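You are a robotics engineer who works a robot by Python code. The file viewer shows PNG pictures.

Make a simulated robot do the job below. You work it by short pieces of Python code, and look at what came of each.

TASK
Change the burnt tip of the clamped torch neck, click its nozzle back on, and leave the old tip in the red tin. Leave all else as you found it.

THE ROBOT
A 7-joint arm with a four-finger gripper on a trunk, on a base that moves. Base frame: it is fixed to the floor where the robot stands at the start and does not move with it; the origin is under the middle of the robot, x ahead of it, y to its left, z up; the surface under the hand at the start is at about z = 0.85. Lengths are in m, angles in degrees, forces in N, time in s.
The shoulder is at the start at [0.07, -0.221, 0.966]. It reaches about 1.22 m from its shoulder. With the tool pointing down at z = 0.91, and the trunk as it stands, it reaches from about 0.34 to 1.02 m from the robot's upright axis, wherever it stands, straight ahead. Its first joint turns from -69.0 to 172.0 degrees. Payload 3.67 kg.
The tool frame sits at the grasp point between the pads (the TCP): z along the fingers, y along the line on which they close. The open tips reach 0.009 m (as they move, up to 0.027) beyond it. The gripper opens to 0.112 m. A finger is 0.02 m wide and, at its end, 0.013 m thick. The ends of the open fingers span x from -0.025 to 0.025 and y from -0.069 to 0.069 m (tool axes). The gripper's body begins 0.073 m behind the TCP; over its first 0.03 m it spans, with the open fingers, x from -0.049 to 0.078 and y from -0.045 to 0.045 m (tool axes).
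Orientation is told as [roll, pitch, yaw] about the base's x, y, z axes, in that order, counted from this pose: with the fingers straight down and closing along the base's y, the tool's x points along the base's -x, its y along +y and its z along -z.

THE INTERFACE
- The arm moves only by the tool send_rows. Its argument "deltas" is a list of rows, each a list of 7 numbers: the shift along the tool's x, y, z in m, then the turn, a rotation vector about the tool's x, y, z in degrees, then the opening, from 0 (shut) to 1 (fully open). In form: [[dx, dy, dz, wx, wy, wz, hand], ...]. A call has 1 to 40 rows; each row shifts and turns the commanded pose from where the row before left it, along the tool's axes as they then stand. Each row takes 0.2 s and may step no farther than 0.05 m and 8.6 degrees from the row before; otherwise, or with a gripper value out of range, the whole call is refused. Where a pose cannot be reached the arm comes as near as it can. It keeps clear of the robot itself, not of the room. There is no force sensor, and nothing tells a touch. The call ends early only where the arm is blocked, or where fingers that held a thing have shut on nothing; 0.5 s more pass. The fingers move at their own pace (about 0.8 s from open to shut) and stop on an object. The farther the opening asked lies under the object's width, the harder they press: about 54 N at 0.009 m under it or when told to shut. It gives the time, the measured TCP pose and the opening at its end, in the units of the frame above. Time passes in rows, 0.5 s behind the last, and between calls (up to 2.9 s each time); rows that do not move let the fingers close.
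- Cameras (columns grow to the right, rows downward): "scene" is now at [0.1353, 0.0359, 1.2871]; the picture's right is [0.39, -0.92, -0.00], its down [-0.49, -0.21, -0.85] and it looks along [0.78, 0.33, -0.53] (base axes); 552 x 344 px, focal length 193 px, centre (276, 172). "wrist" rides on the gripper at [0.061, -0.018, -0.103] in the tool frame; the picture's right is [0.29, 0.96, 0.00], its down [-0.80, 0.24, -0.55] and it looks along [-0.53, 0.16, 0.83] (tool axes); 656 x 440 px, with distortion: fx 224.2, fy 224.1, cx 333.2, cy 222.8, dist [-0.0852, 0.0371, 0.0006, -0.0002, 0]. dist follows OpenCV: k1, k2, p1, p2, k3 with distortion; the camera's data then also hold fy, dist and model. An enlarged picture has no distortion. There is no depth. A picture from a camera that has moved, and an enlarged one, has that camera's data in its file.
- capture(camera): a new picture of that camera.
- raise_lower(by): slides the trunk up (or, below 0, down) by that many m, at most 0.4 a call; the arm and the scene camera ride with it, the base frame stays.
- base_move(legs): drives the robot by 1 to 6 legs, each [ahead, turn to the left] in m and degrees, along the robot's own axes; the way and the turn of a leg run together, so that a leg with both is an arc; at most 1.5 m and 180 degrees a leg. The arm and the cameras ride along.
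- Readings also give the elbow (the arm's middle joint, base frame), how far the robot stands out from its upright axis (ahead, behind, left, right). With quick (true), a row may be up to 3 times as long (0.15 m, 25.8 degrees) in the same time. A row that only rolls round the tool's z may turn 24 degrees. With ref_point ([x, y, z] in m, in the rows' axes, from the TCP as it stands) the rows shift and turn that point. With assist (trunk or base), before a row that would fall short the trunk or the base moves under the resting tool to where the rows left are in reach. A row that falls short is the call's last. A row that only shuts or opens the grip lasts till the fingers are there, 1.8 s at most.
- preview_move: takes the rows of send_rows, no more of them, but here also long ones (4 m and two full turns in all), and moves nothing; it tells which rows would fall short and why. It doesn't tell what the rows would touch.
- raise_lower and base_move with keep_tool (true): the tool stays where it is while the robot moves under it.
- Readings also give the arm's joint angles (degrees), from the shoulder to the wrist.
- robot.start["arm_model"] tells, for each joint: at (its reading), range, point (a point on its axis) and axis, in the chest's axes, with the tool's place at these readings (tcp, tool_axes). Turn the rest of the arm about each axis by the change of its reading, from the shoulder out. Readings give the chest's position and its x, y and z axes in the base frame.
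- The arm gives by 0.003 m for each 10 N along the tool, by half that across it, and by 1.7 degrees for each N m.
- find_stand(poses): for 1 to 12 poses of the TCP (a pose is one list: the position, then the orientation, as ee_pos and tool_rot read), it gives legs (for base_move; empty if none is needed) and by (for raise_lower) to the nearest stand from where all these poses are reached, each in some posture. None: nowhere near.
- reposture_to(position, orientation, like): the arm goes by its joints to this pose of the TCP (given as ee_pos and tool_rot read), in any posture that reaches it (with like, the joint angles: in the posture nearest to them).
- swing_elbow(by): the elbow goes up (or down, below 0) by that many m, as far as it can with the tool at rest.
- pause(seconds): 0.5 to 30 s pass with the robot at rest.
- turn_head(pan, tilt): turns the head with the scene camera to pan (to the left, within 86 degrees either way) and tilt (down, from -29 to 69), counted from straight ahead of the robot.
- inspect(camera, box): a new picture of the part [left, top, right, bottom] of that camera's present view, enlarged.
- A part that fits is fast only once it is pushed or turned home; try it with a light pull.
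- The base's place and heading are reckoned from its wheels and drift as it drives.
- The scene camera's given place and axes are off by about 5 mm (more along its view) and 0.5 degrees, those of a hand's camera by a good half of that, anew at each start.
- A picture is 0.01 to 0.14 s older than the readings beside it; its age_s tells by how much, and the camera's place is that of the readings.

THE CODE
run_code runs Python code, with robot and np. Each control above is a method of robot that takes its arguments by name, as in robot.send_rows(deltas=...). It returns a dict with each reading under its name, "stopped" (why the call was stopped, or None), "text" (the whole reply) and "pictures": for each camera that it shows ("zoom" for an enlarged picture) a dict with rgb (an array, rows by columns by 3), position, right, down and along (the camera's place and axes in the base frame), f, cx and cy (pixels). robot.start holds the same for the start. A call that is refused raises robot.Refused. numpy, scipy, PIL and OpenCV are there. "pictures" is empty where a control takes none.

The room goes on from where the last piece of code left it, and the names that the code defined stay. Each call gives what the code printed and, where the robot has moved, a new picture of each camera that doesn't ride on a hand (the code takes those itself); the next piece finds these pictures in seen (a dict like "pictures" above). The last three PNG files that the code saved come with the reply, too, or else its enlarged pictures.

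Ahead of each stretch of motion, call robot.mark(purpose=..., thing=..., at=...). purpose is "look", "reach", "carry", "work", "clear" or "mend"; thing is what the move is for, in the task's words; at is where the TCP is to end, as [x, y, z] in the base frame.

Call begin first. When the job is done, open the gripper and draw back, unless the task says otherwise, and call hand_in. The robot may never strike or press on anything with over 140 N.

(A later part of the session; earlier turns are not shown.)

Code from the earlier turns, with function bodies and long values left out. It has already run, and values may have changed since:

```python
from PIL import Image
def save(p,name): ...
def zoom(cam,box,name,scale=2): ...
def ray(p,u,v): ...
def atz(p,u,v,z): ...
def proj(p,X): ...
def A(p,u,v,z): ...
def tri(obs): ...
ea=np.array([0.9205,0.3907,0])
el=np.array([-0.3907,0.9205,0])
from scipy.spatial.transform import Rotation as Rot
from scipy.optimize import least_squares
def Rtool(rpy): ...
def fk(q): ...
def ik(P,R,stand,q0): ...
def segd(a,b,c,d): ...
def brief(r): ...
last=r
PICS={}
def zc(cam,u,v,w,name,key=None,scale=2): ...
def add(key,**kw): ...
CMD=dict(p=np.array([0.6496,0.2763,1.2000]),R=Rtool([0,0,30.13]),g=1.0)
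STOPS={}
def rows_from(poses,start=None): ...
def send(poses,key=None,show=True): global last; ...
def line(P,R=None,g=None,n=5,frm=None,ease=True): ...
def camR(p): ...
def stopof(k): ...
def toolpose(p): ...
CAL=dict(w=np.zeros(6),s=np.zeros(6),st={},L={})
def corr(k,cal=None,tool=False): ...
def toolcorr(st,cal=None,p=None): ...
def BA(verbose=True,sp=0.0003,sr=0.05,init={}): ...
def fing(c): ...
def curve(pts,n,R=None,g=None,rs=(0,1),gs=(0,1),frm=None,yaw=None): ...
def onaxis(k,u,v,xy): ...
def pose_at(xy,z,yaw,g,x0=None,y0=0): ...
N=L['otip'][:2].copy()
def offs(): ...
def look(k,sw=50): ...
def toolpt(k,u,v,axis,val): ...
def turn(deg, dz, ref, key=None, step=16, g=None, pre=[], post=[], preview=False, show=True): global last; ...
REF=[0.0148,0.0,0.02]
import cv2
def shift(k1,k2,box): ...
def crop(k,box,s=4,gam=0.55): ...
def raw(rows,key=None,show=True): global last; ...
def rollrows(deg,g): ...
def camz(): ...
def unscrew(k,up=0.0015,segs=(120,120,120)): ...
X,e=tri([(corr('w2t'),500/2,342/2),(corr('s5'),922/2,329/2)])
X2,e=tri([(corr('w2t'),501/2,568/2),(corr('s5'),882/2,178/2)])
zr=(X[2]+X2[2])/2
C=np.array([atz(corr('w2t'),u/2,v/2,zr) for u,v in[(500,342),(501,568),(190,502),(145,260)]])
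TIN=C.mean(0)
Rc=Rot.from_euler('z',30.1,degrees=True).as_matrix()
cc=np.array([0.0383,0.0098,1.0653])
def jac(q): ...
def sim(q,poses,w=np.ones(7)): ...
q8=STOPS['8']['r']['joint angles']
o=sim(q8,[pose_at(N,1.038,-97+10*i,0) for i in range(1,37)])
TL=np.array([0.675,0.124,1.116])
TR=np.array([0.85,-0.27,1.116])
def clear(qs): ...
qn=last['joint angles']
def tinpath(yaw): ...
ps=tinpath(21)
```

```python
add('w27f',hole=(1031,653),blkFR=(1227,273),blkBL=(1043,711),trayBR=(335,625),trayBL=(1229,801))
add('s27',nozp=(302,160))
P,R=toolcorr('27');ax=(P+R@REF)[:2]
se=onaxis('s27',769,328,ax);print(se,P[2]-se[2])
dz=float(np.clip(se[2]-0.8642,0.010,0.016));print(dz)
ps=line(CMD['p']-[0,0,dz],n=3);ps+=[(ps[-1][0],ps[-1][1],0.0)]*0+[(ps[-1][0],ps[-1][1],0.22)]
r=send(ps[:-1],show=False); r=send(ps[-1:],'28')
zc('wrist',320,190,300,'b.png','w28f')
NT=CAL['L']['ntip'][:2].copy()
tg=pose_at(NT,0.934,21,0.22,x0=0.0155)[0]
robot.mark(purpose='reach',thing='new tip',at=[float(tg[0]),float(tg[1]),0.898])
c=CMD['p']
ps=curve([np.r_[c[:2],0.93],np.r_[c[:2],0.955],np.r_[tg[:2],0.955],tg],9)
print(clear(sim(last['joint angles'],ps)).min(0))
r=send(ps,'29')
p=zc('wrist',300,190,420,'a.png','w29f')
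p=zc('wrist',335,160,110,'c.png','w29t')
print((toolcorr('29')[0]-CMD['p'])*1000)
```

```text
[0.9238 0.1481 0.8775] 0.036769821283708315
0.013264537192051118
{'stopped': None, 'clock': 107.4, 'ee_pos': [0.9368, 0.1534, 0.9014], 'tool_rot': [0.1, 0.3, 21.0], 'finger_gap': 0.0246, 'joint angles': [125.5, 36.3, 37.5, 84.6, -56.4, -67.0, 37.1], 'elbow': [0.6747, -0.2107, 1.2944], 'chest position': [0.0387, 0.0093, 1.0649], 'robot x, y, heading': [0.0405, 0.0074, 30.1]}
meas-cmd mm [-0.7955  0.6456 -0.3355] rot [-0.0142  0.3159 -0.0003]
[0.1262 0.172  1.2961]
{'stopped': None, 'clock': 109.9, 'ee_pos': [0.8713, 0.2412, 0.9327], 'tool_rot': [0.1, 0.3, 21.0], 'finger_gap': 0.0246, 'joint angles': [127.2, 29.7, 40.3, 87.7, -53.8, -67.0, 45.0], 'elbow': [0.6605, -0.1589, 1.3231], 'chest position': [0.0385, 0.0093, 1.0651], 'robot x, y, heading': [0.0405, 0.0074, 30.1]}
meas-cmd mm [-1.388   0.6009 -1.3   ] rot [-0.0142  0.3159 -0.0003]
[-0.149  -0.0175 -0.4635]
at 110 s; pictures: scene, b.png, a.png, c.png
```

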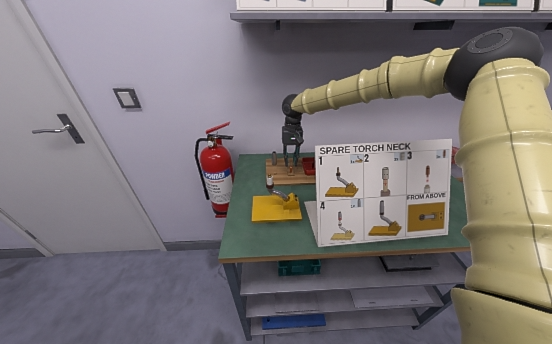

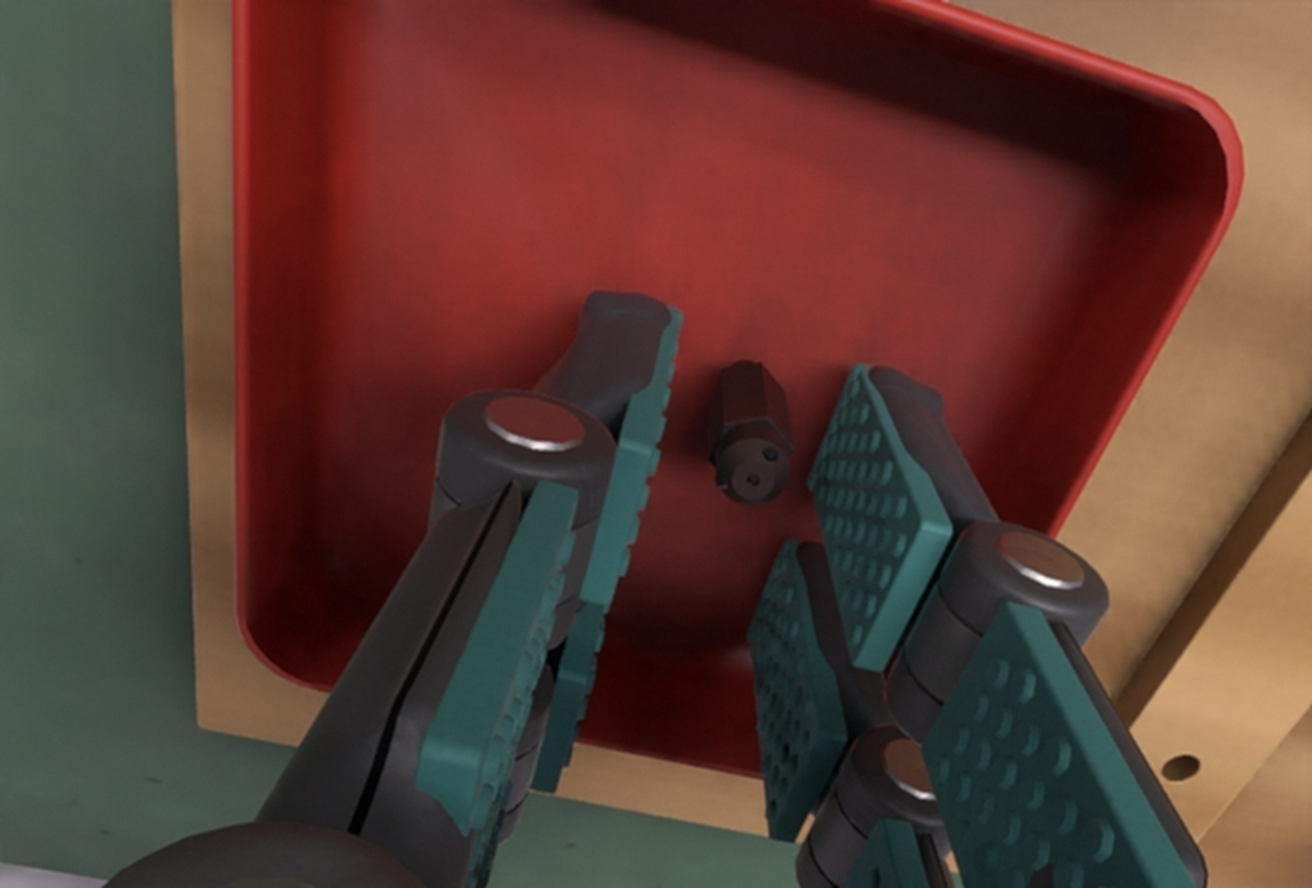

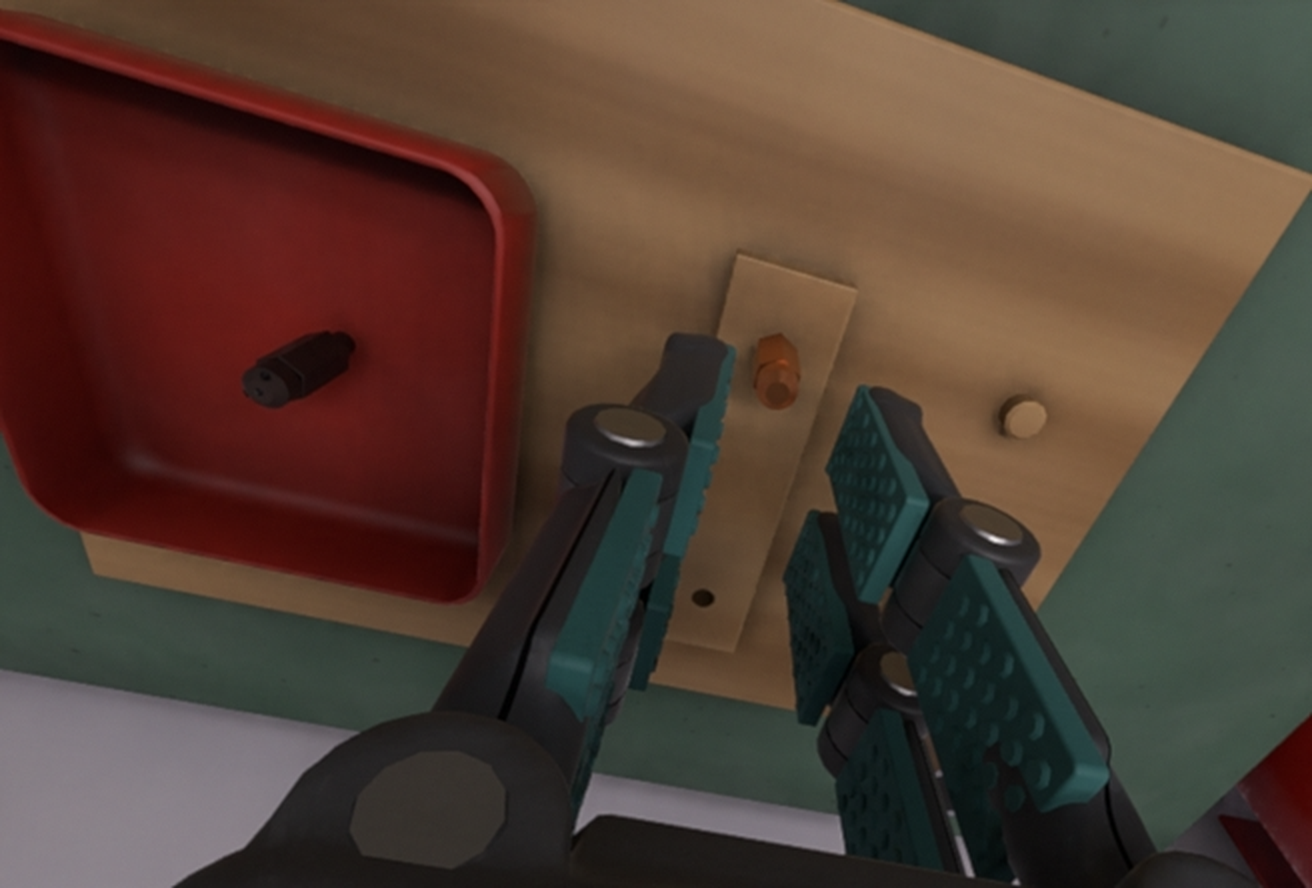

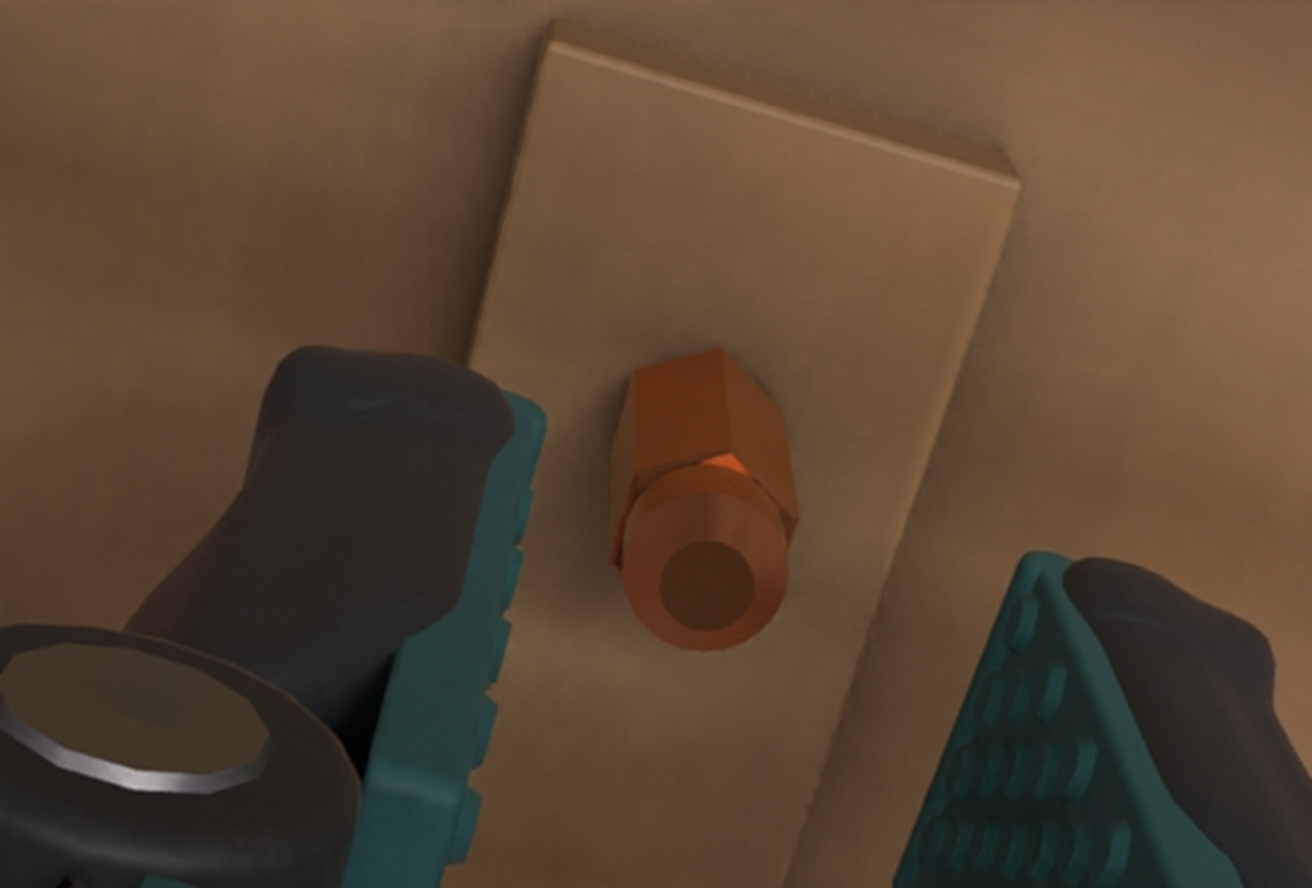

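```python
add('w29f',hole=(703,597.5),pegS=(1026,418),blkBL=(734,652),trayBR=(93,573))
add('w29t',ntip=(707,586),blkFR=(547,39),blkFL=(1022,181))
BA(sp=0.0006,sr=0.06,verbose=False);L=CAL['L'];print({k:L[k] for k in('ntip','otip','hole','blkFR','noz')},CAL['w'])
P,R=toolcorr('29');print(P-CMD['p'],R.T@(L['ntip']-P))
q=corr('w29t')
H=np.array([atz(q,u/2,v/2,L['hole'][2]) for u,v in[(634,371),(722,348),(783,411)]]);cen=H[0]+H[2]-H[1];print(cen,np.linalg.norm(np.diff(H,axis=0),axis=1),[np.degrees(np.arctan2(*(h-cen)[[1,0]])) for h in H])
H=np.array([atz(q,u/2,v/2,L['hole'][2]+0.0205) for u,v in[(610,562),(635,474),(731,450),(799,519)]]);cen=(H[0]+H[3])/2;print(cen,np.linalg.norm(np.diff(H,axis=0),axis=1),[np.degrees(np.arctan2(*(h-cen)[[1,0]])) for h in H])
print(onaxis('s27n',540,177,L['otip'][:2]),onaxis('s27n',504,177,L['otip'][:2])-onaxis('s27n',574,177,L['otip'][:2]))
```

```text
{'ntip': array([0.8587, 0.2351, 0.8966]), 'otip': array([0.6338, 0.2486, 1.0353]), 'hole': array([0.9331, 0.2651, 0.8694]), 'blkFR': array([0.8459, 0.2137, 0.8696]), 'noz': array([0.6337, 0.2487, 1.0405])} [ 0.0025 -0.0013  0.001  -0.0011 -0.0025  0.0024]
[-0.0009  0.0002 -0.0009] [ 0.0142 -0.0006  0.0365]
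[0.8589 0.2352 0.8694] [0.0057 0.0056] [np.float64(-97.49022037474614), np.float64(-158.60576546574944), np.float64(142.13716140434164)]
[0.8586 0.235  0.8899] [0.0053 0.0056 0.0056] [np.float64(-39.18903730988276), np.float64(-96.83408433010128), np.float64(-157.702481203018), np.float64(140.81096269011653)]
[0.6338 0.2486 1.0081] [-0.0025  0.0064  0.0002]
at 110 s; pictures: none, as the robot has not moved
```

```python
tgt=CMD['p']+CMD['R']@np.array([-0.0012,-0.0005,0.0341])
ps=line(tgt,Rtool([0,0,21.7]),0.18,n=5);ps+=[(ps[-1][0],ps[-1][1],0.0)]
r=send(ps,'30')
zc('wrist',335,185,130,'a.png','w30t');zc('scene',290,168,40,'c.png','s30')
print((toolcorr('30')[0]-CMD['p'])*1000)
```

```text
{'stopped': None, 'clock': 111.7, 'ee_pos': [0.8739, 0.2415, 0.8998], 'tool_rot': [0.3, 0.2, 21.9], 'finger_gap': 0.0111, 'joint angles': [124.9, 29.7, 40.0, 87.9, -55.2, -64.6, 44.6], 'elbow': [0.6698, -0.1487, 1.3075], 'chest position': [0.0396, 0.01, 1.0668], 'robot x, y, heading': [0.0405, 0.0074, 30.1]}
meas-cmd mm [-0.0875  0.9377 -0.1   ] rot [0.2043 0.2971 0.1995]
[-0.1356  1.7929 -1.68  ]
at 112 s; pictures: scene, a.png, c.png
```

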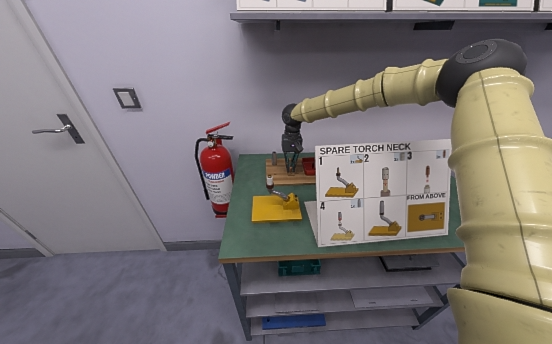

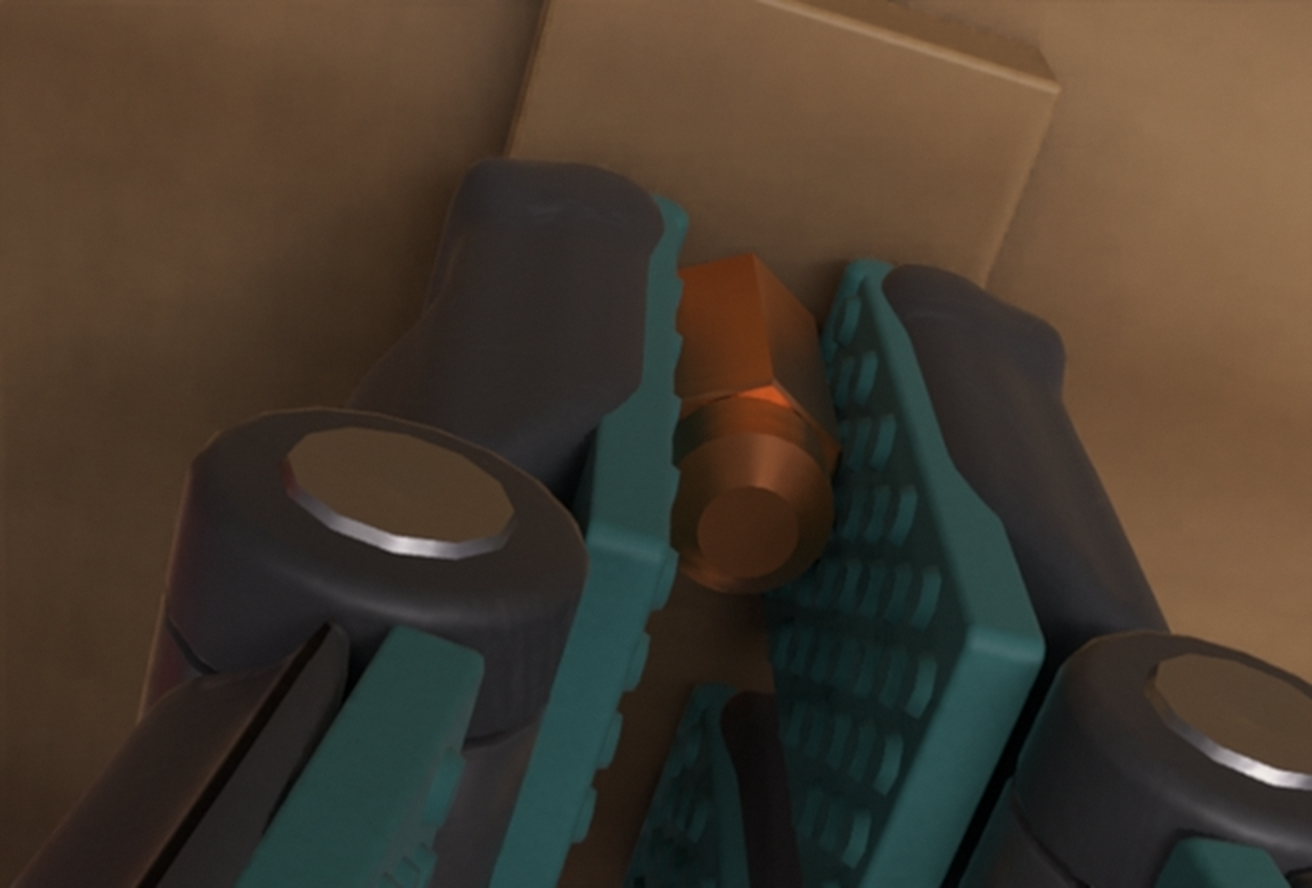

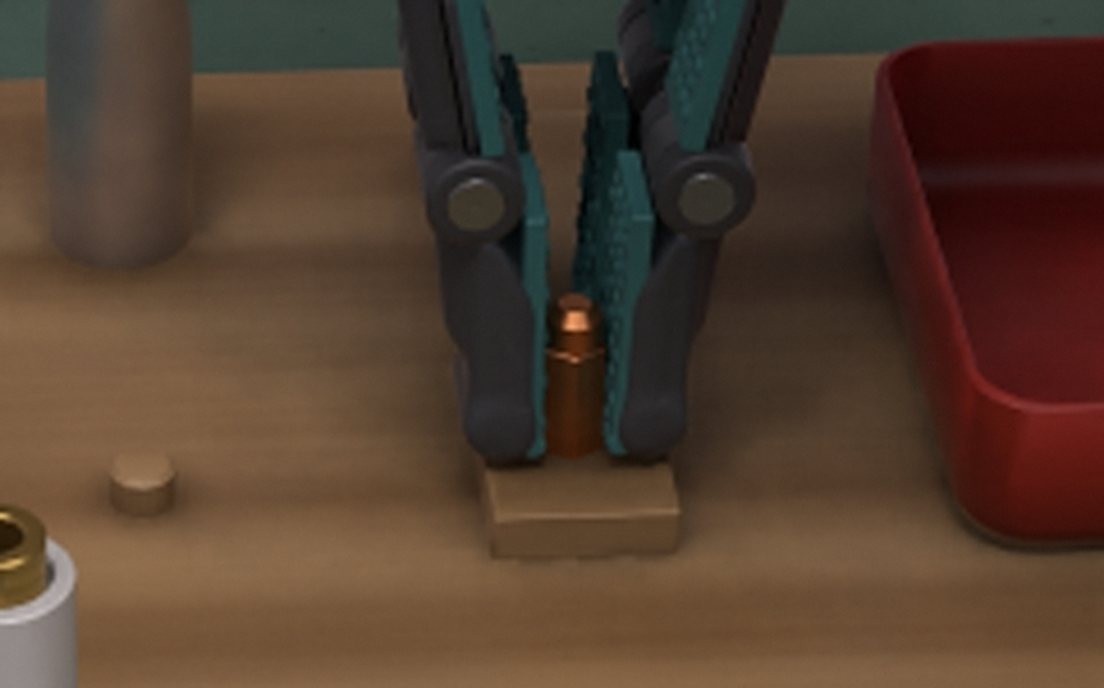

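```python
print('top',toolpt('w30t',747,533,2,0.0025),'corner bot',toolpt('w30t',753,253,2,0.0296),'corner top',toolpt('w30t',772,383,2,0.009))
N=L['otip'][:2].copy()
tg=pose_at(N-[-0.0003,0.0006],1.0505,21.7,0,x0=0.016)[0]
robot.mark(purpose='carry',thing='new tip',at=[float(tg[0]),float(tg[1]),1.041])
c=CMD['p'];R_=CMD['R']
ps=[(c+[0,0,dz],R_,0) for dz in(0.004,0.014)]
ps+=curve([c+[0,0,0.05],np.r_[tg[:2]+ea[:2]*0.09,1.07],tg+[0,0,0.022],tg],14,frm=ps[-1])
print(clear(sim(last['joint angles'],ps)).min(0))
r=send(ps,'31')
look('31',36)
zc('wrist',330,190,330,'b.png','w31f');
```

```text
top [0.0159 0.0006 0.0025] corner bot [0.0215 0.0003 0.0296] corner top [0.0217 0.0004 0.009 ]
[0.1311 0.1311 1.31  ]
{'stopped': None, 'clock': 115.4, 'ee_pos': [0.6482, 0.2536, 1.0509], 'tool_rot': [0.3, 0.2, 21.9], 'finger_gap': 0.0111, 'joint angles': [144.3, 28.8, 45.5, 110.7, -47.9, -68.0, 62.4], 'elbow': [0.5774, -0.1955, 1.4299], 'chest position': [0.0388, 0.0107, 1.0646], 'robot x, y, heading': [0.0405, 0.0074, 30.1]}
meas-cmd mm [-0.7583 -0.3622  0.4   ] rot [0.2043 0.2971 0.1995]
cam-cmd mm [-0.1945  0.5289  0.8396] [0.0745 0.2459 0.3175]
at 115 s; pictures: scene, a.png, c.png, b.png
```

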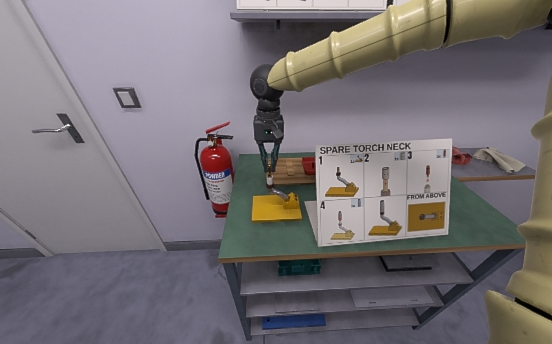

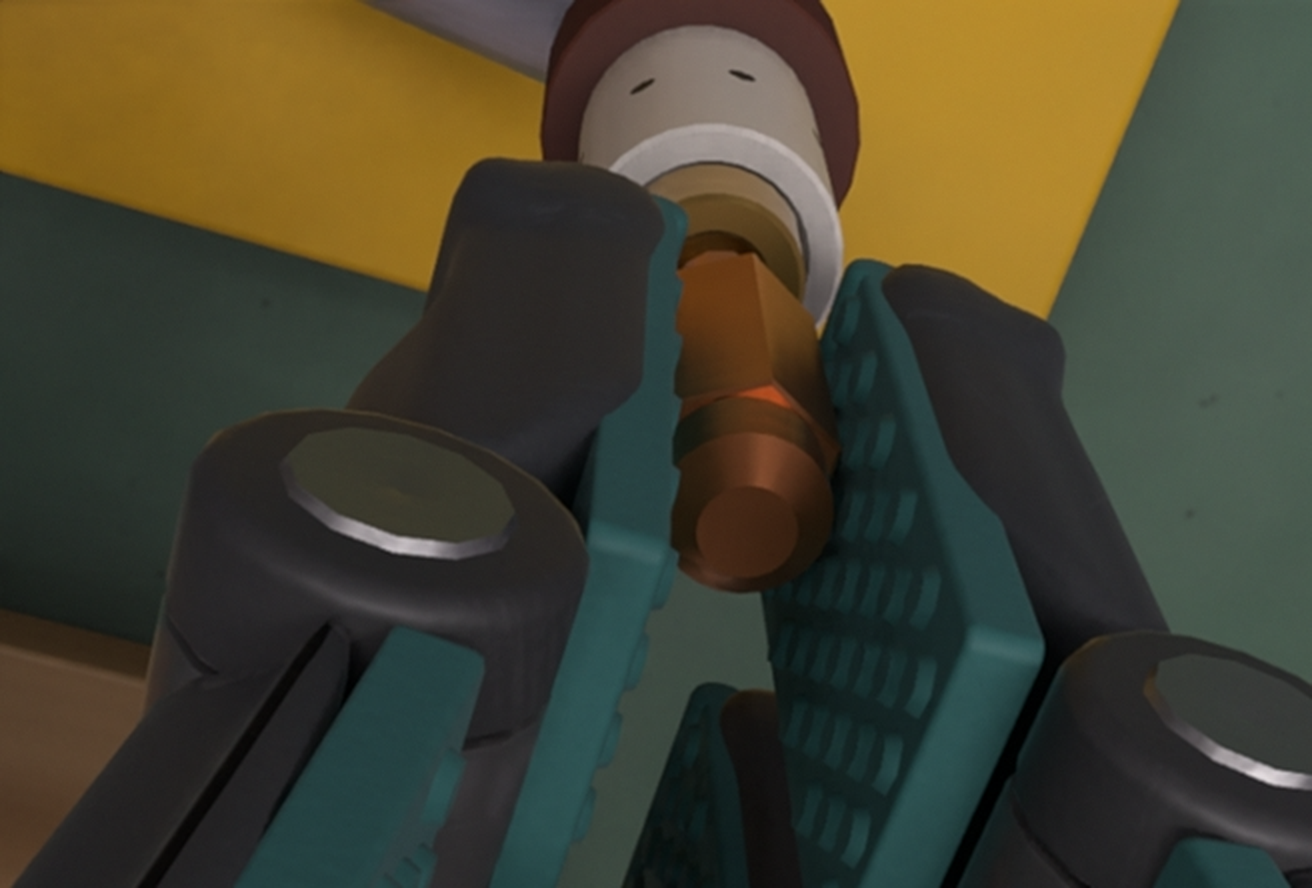

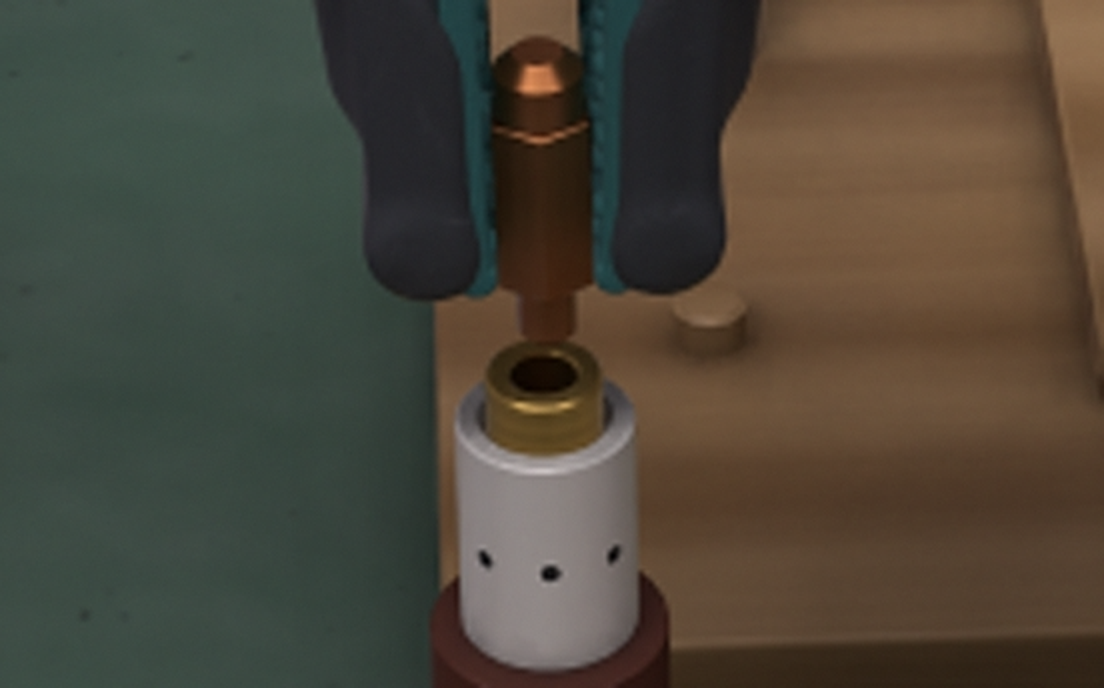

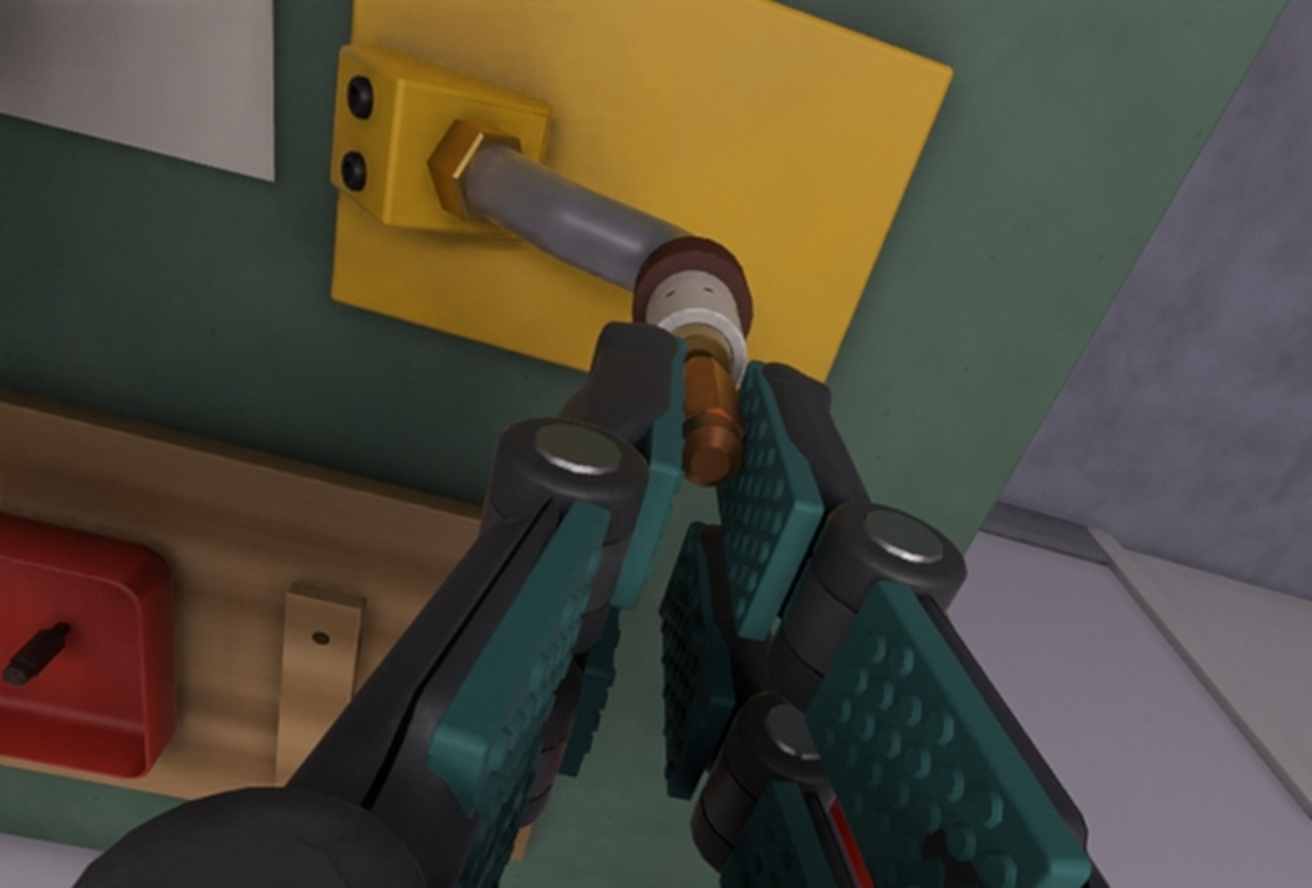

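```python
p=zc('wrist',342,167,40,'a.png','w31z')
p=zc('scene',270,174,14,'c.png','s31z')
for k,f in(('w31z','a.png'),('s31z','c.png')):
    a=(PICS[k]['rgb']/255.)**0.6*255
    Image.fromarray(cv2.resize(a.astype(np.uint8),None,fx=2,fy=2,interpolation=cv2.INTER_CUBIC)).save(f)
```

```text
at 115 s; pictures: a.png, c.png
```

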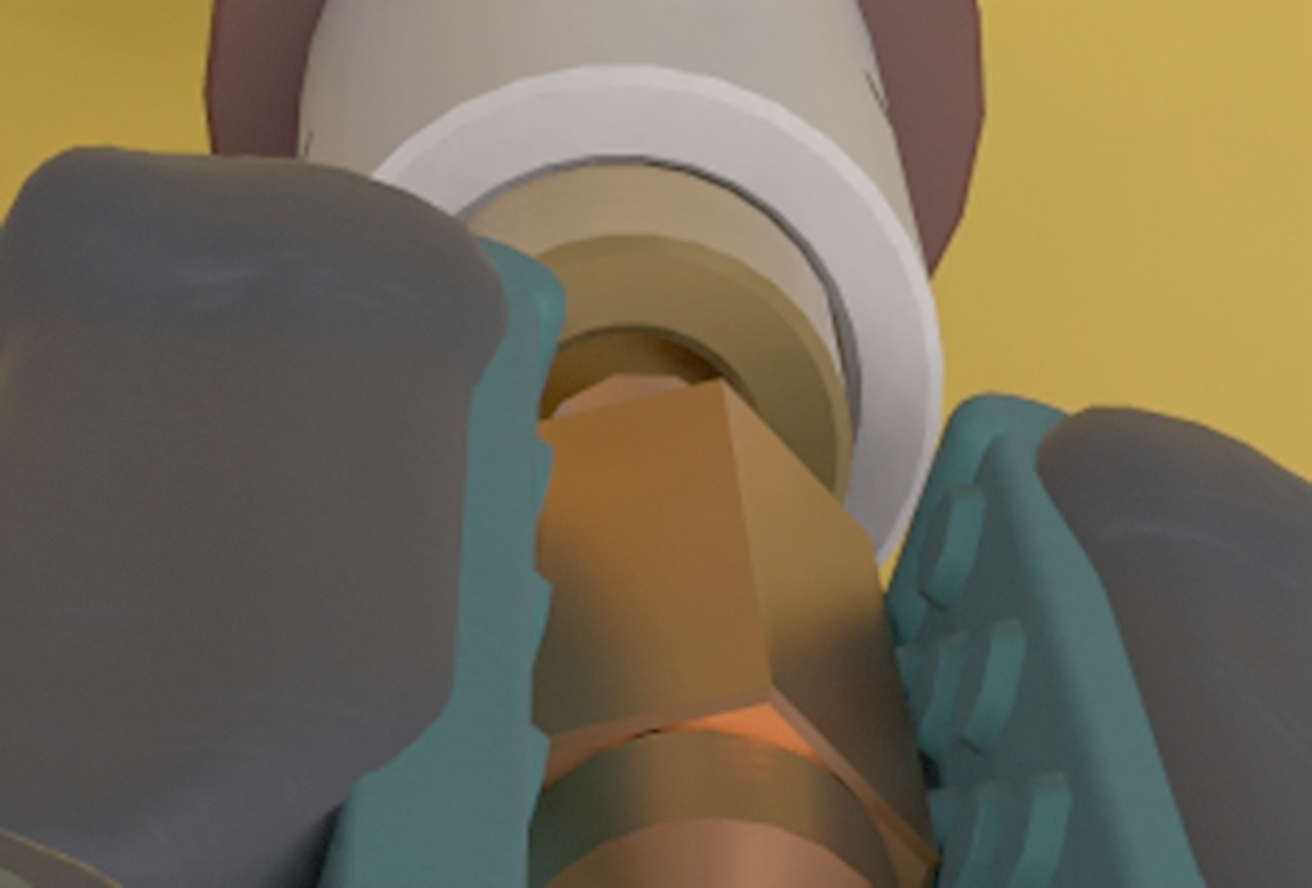

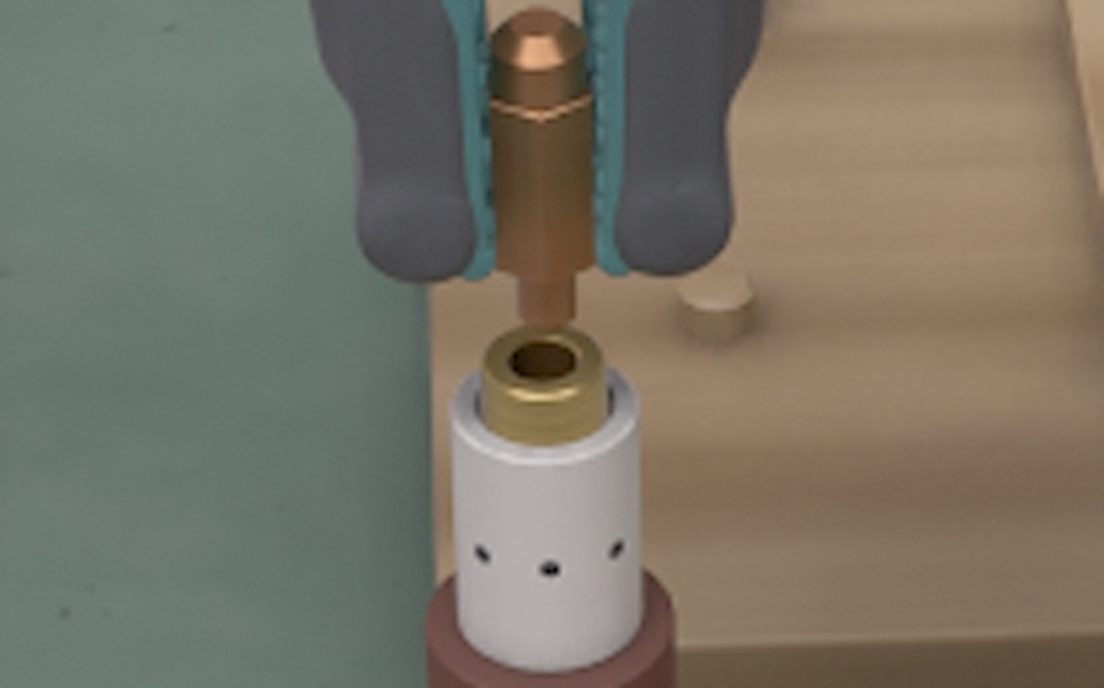

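```python
qs=corr('s31z',tool=True)
br=[(535,257),(630,233),(740,262),(815,338),(850,420),(846,490)]; ho=[(560,345),(630,326),(700,343),(740,378)]; st=[(556,412),(580,391),(620,374),(675,378)]
def f(x):
    Hc,Sc,o,rb,rh=x[:3],x[3:6],x[6:8],x[8],x[9]
    res=[(np.linalg.norm((toolpt('w31z',u,v,2,Hc[2]+0.0004)-Hc)[:2])-rb)/5e-5 for u,v in br]
    res+=[(np.linalg.norm((toolpt('w31z',u,v,2,Hc[2])-Hc)[:2])-rh)/5e-5 for u,v in ho]
    res+=[(np.linalg.norm((toolpt('w31z',u,v,2,Sc[2])-Sc)[:2])-0.00285)/7e-5 for u,v in st]
    res+=list((proj(qs,Hc)*2+o*1e4-[543.5,360])/1.)+list((proj(qs,Sc)*2+o*1e4-[546.5,312])/1.5)
    res+=[(Hc[2]-0.0442)/0.0005,(rb-0.0061)/1e-4,(rh-0.0034)/2e-4]
    return res
s=least_squares(f,[.016,0,.044,.016,0,.038,0,0,.0061,.0034],x_scale=1e-3);print(s.x*1000,s.cost);print('hole-stud mm',(s.x[:3]-s.x[3:6])*1000)
HS=s.x.copy()
```

```text
[14.0105  0.692  44.0542 16.0784  0.1164 36.7356  0.7131  0.6153  6.1539
  3.7719] 6.667058407503455
hole-stud mm [-2.0679  0.5756  7.3186]
at 115 s; pictures: none, as the robot has not moved
```

```python
add('w31f',plFL=(954,68),plBR=(331,297),foot=(275,182),blkFR=(286,592),blkFL=(362,608))
BA(sp=0.0006,sr=0.06,verbose=False);L=CAL['L']
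for k in('8','9','31'):
    P,R=toolcorr(k);print(k,P,(P-STOPS[k]['p'])*1000,R.T@(np.r_[L['otip'][:2],1.007]-P)*1000)
def circ(k,pts,z,r):
    X=np.array([toolpt(k,u,v,2,z)[:2] for u,v in pts]);s=least_squares(lambda x:np.linalg.norm(X-x,axis=1)-r,[.015,0],x_scale=1e-3,xtol=1e-12,gtol=1e-14);return s.x*1000,s.fun*1000
print(circ('w8t',[(660+u/3,160+v/3) for u,v in[(60,297),(180,274),(330,310),(430,400),(478,520)]],0.0307,0.00615))
print(circ('w9t',[(660+(u-600)/3,160+v/3) for u,v in[(660,298),(790,270),(930,305),(1030,395),(1078,520)]],0.0312,0.00615))
print(circ('w31z',br,0.0445,0.00615))
```

```text
8 [0.6319 0.2338 1.0373] [-0.1882  1.4243  0.8251] [15.0817  0.2219 30.3239]
9 [0.6479 0.2542 1.0379] [0.3547 1.4255 0.5966] [15.2197  0.3851 30.8187]
31 [0.6482 0.254  1.0515] [-0.7489  0.0864  1.0042] [15.1449  0.319  44.5628]
(array([14.8769,  0.4439]), array([ 0.0627, -0.0218, -0.0331, -0.027 ,  0.0643]))
(array([14.7814,  0.5396]), array([ 0.0152,  0.0051, -0.0086, -0.0273,  0.0333]))
(array([14.0264,  0.7024]), array([ 0.0014,  0.0559,  0.0017, -0.1102,  0.0534,  0.0408]))
at 115 s; pictures: none, as the robot has not moved
```

```python
zc('wrist',335,185,130,'a.png','w31u')
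print(shift('w31t','w31u',[540,0,880,150]),shift('w31t','w31u',[680,380,840,600]))
print(toolpt('w31z',722,379,2,0.0296),toolpt('w31t',753,253,2,0.0296))
```

```text
[ 0.0022 -0.0019] [-0.0214 -0.0237]
[0.0215 0.0003 0.0296] [0.0215 0.0003 0.0296]
at 115 s; pictures: a.png
```

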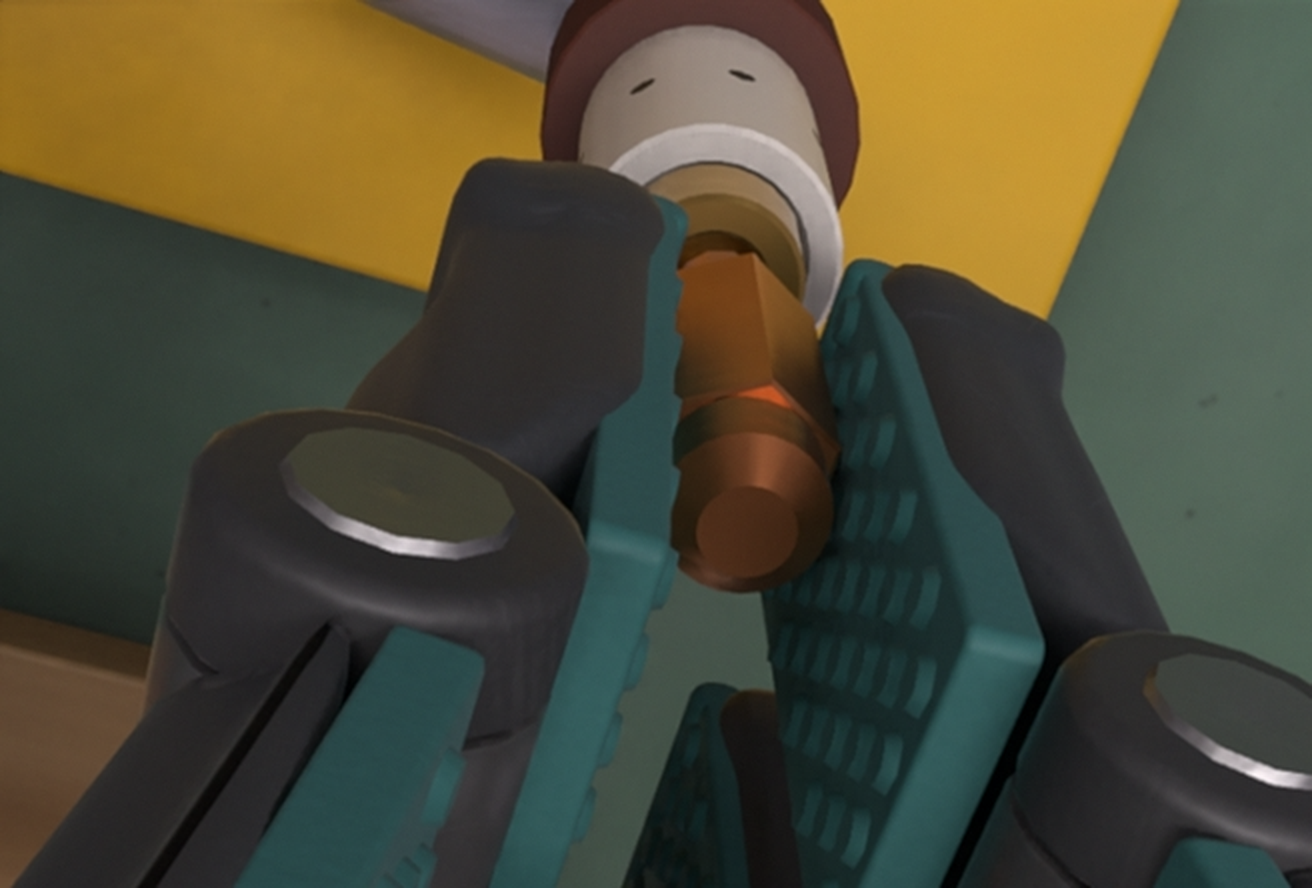

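```python
def overlay(k,circs,box,s=6,gam=0.6):
    l,t,r_,b=[int(v/2) for v in box];im=crop(k,box,s,gam).copy();q=corr(k)
    for (xy,z,rad) in circs:
        for a in np.linspace(0,2*np.pi,72,endpoint=False):
            u,v=proj(q,[xy[0]+rad*np.cos(a),xy[1]+rad*np.sin(a),z]);cv2.circle(im,(int((u-l)*s),int((v-t)*s)),1,(0,255,0),-1)
    return im
N=L['otip'][:2].copy()
cs=[(N,1.0068,.00615),(N,0.9733,.01266),(N,1.007,.0033)]
Image.fromarray(overlay('w9t',cs,[520,0,900,340])).save('a.png')
Image.fromarray(overlay('w31t',cs,[520,0,900,340])).save('b.png')
```

```text
at 115 s; pictures: a.png, b.png
```

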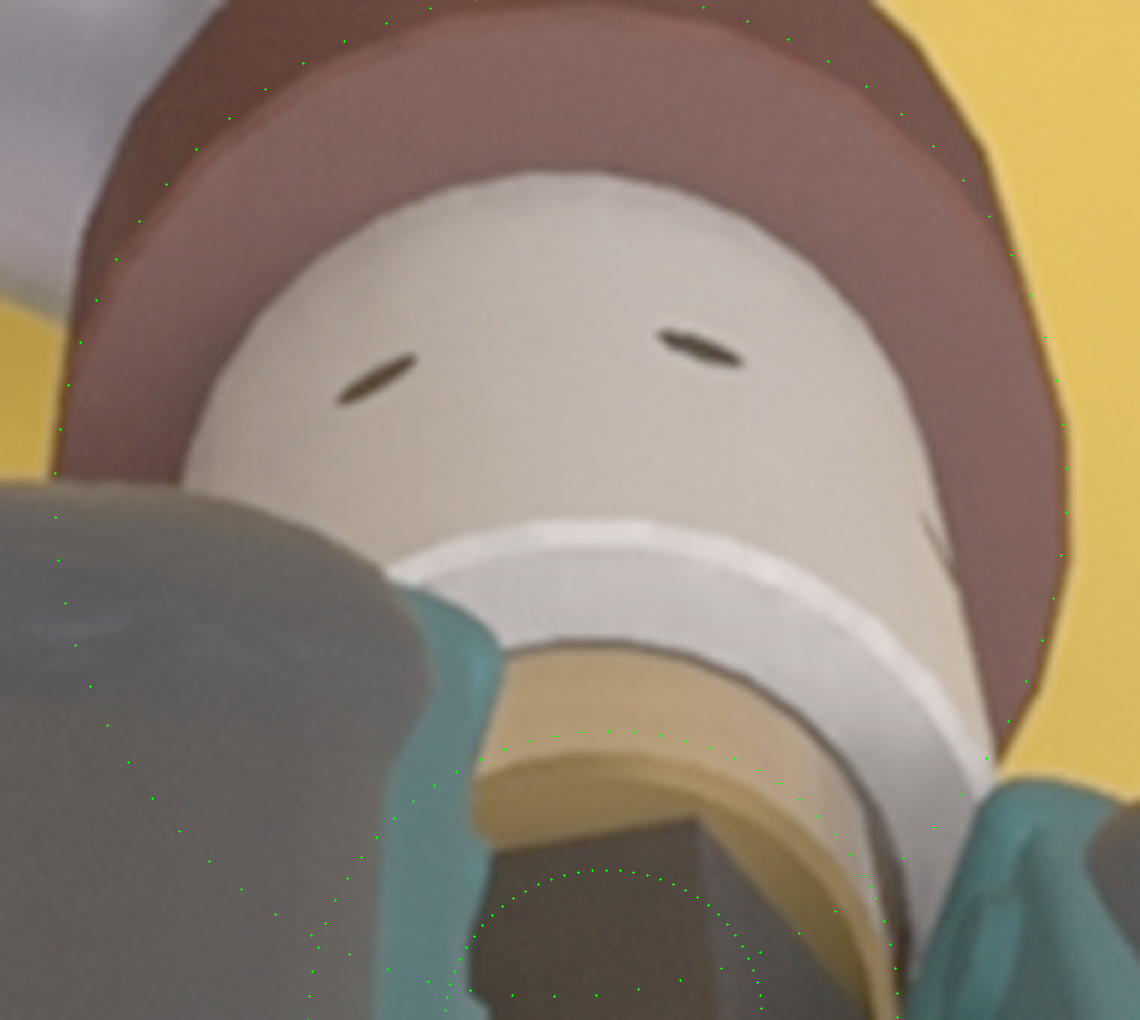

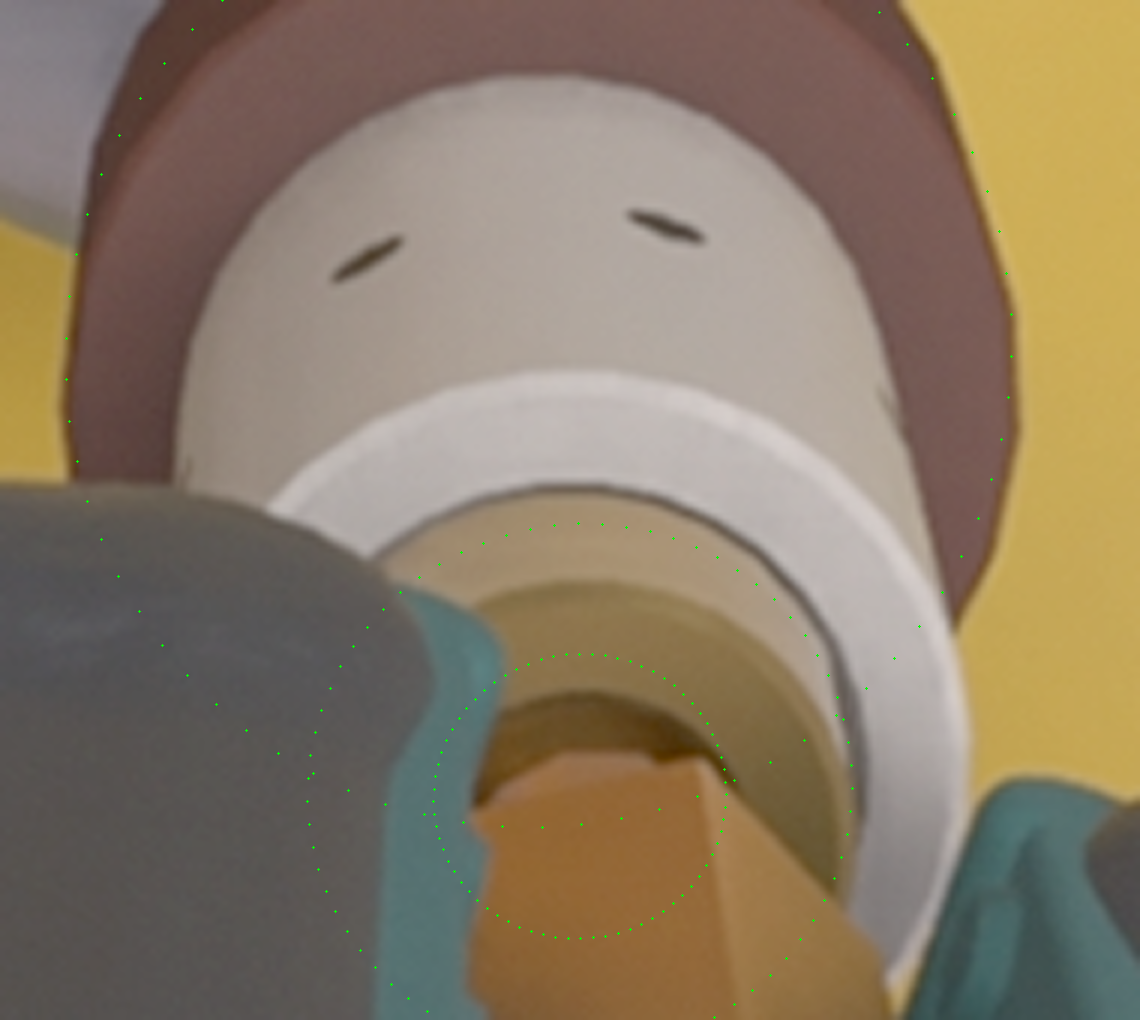

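```python
r=send(line(CMD['p']+CMD['R']@np.array([-0.0019,0.0005,0.0055]),n=3),'32')
def close_look(k):
    zc('wrist',342,167,40,'a.png','w%sz'%k);zc('scene',270,174,14,'c.png','s%sz'%k)
    for kk,f in(('w%sz'%k,'a.png'),('s%sz'%k,'c.png')):
        a=(PICS[kk]['rgb']/255.)**0.6*255
        Image.fromarray(cv2.resize(a.astype(np.uint8),None,fx=2,fy=2,interpolation=cv2.INTER_CUBIC)).save(f)
    print('cam-cmd mm',(toolcorr(k)[0]-CMD['p'])*1000,np.degrees(Rot.from_matrix(toolcorr(k)[1]@CMD['R'].T).as_rotvec()))
close_look('32')
```

```text
{'stopped': None, 'clock': 116.2, 'ee_pos': [0.6497, 0.2551, 1.0444], 'tool_rot': [0.3, 0.2, 21.9], 'finger_gap': 0.0111, 'joint angles': [143.8, 28.6, 45.2, 110.6, -48.1, -67.4, 62.4], 'elbow': [0.5837, -0.193, 1.4275], 'chest position': [0.0389, 0.0109, 1.0647], 'robot x, y, heading': [0.0405, 0.0074, 30.1]}
meas-cmd mm [-0.8388 -0.0292 -0.6   ] rot [0.2043 0.2971 0.1995]
cam-cmd mm [-0.185  -0.2834  0.731 ] [0.0361 0.3413 0.2293]
at 116 s; pictures: scene, a.png, c.png
```

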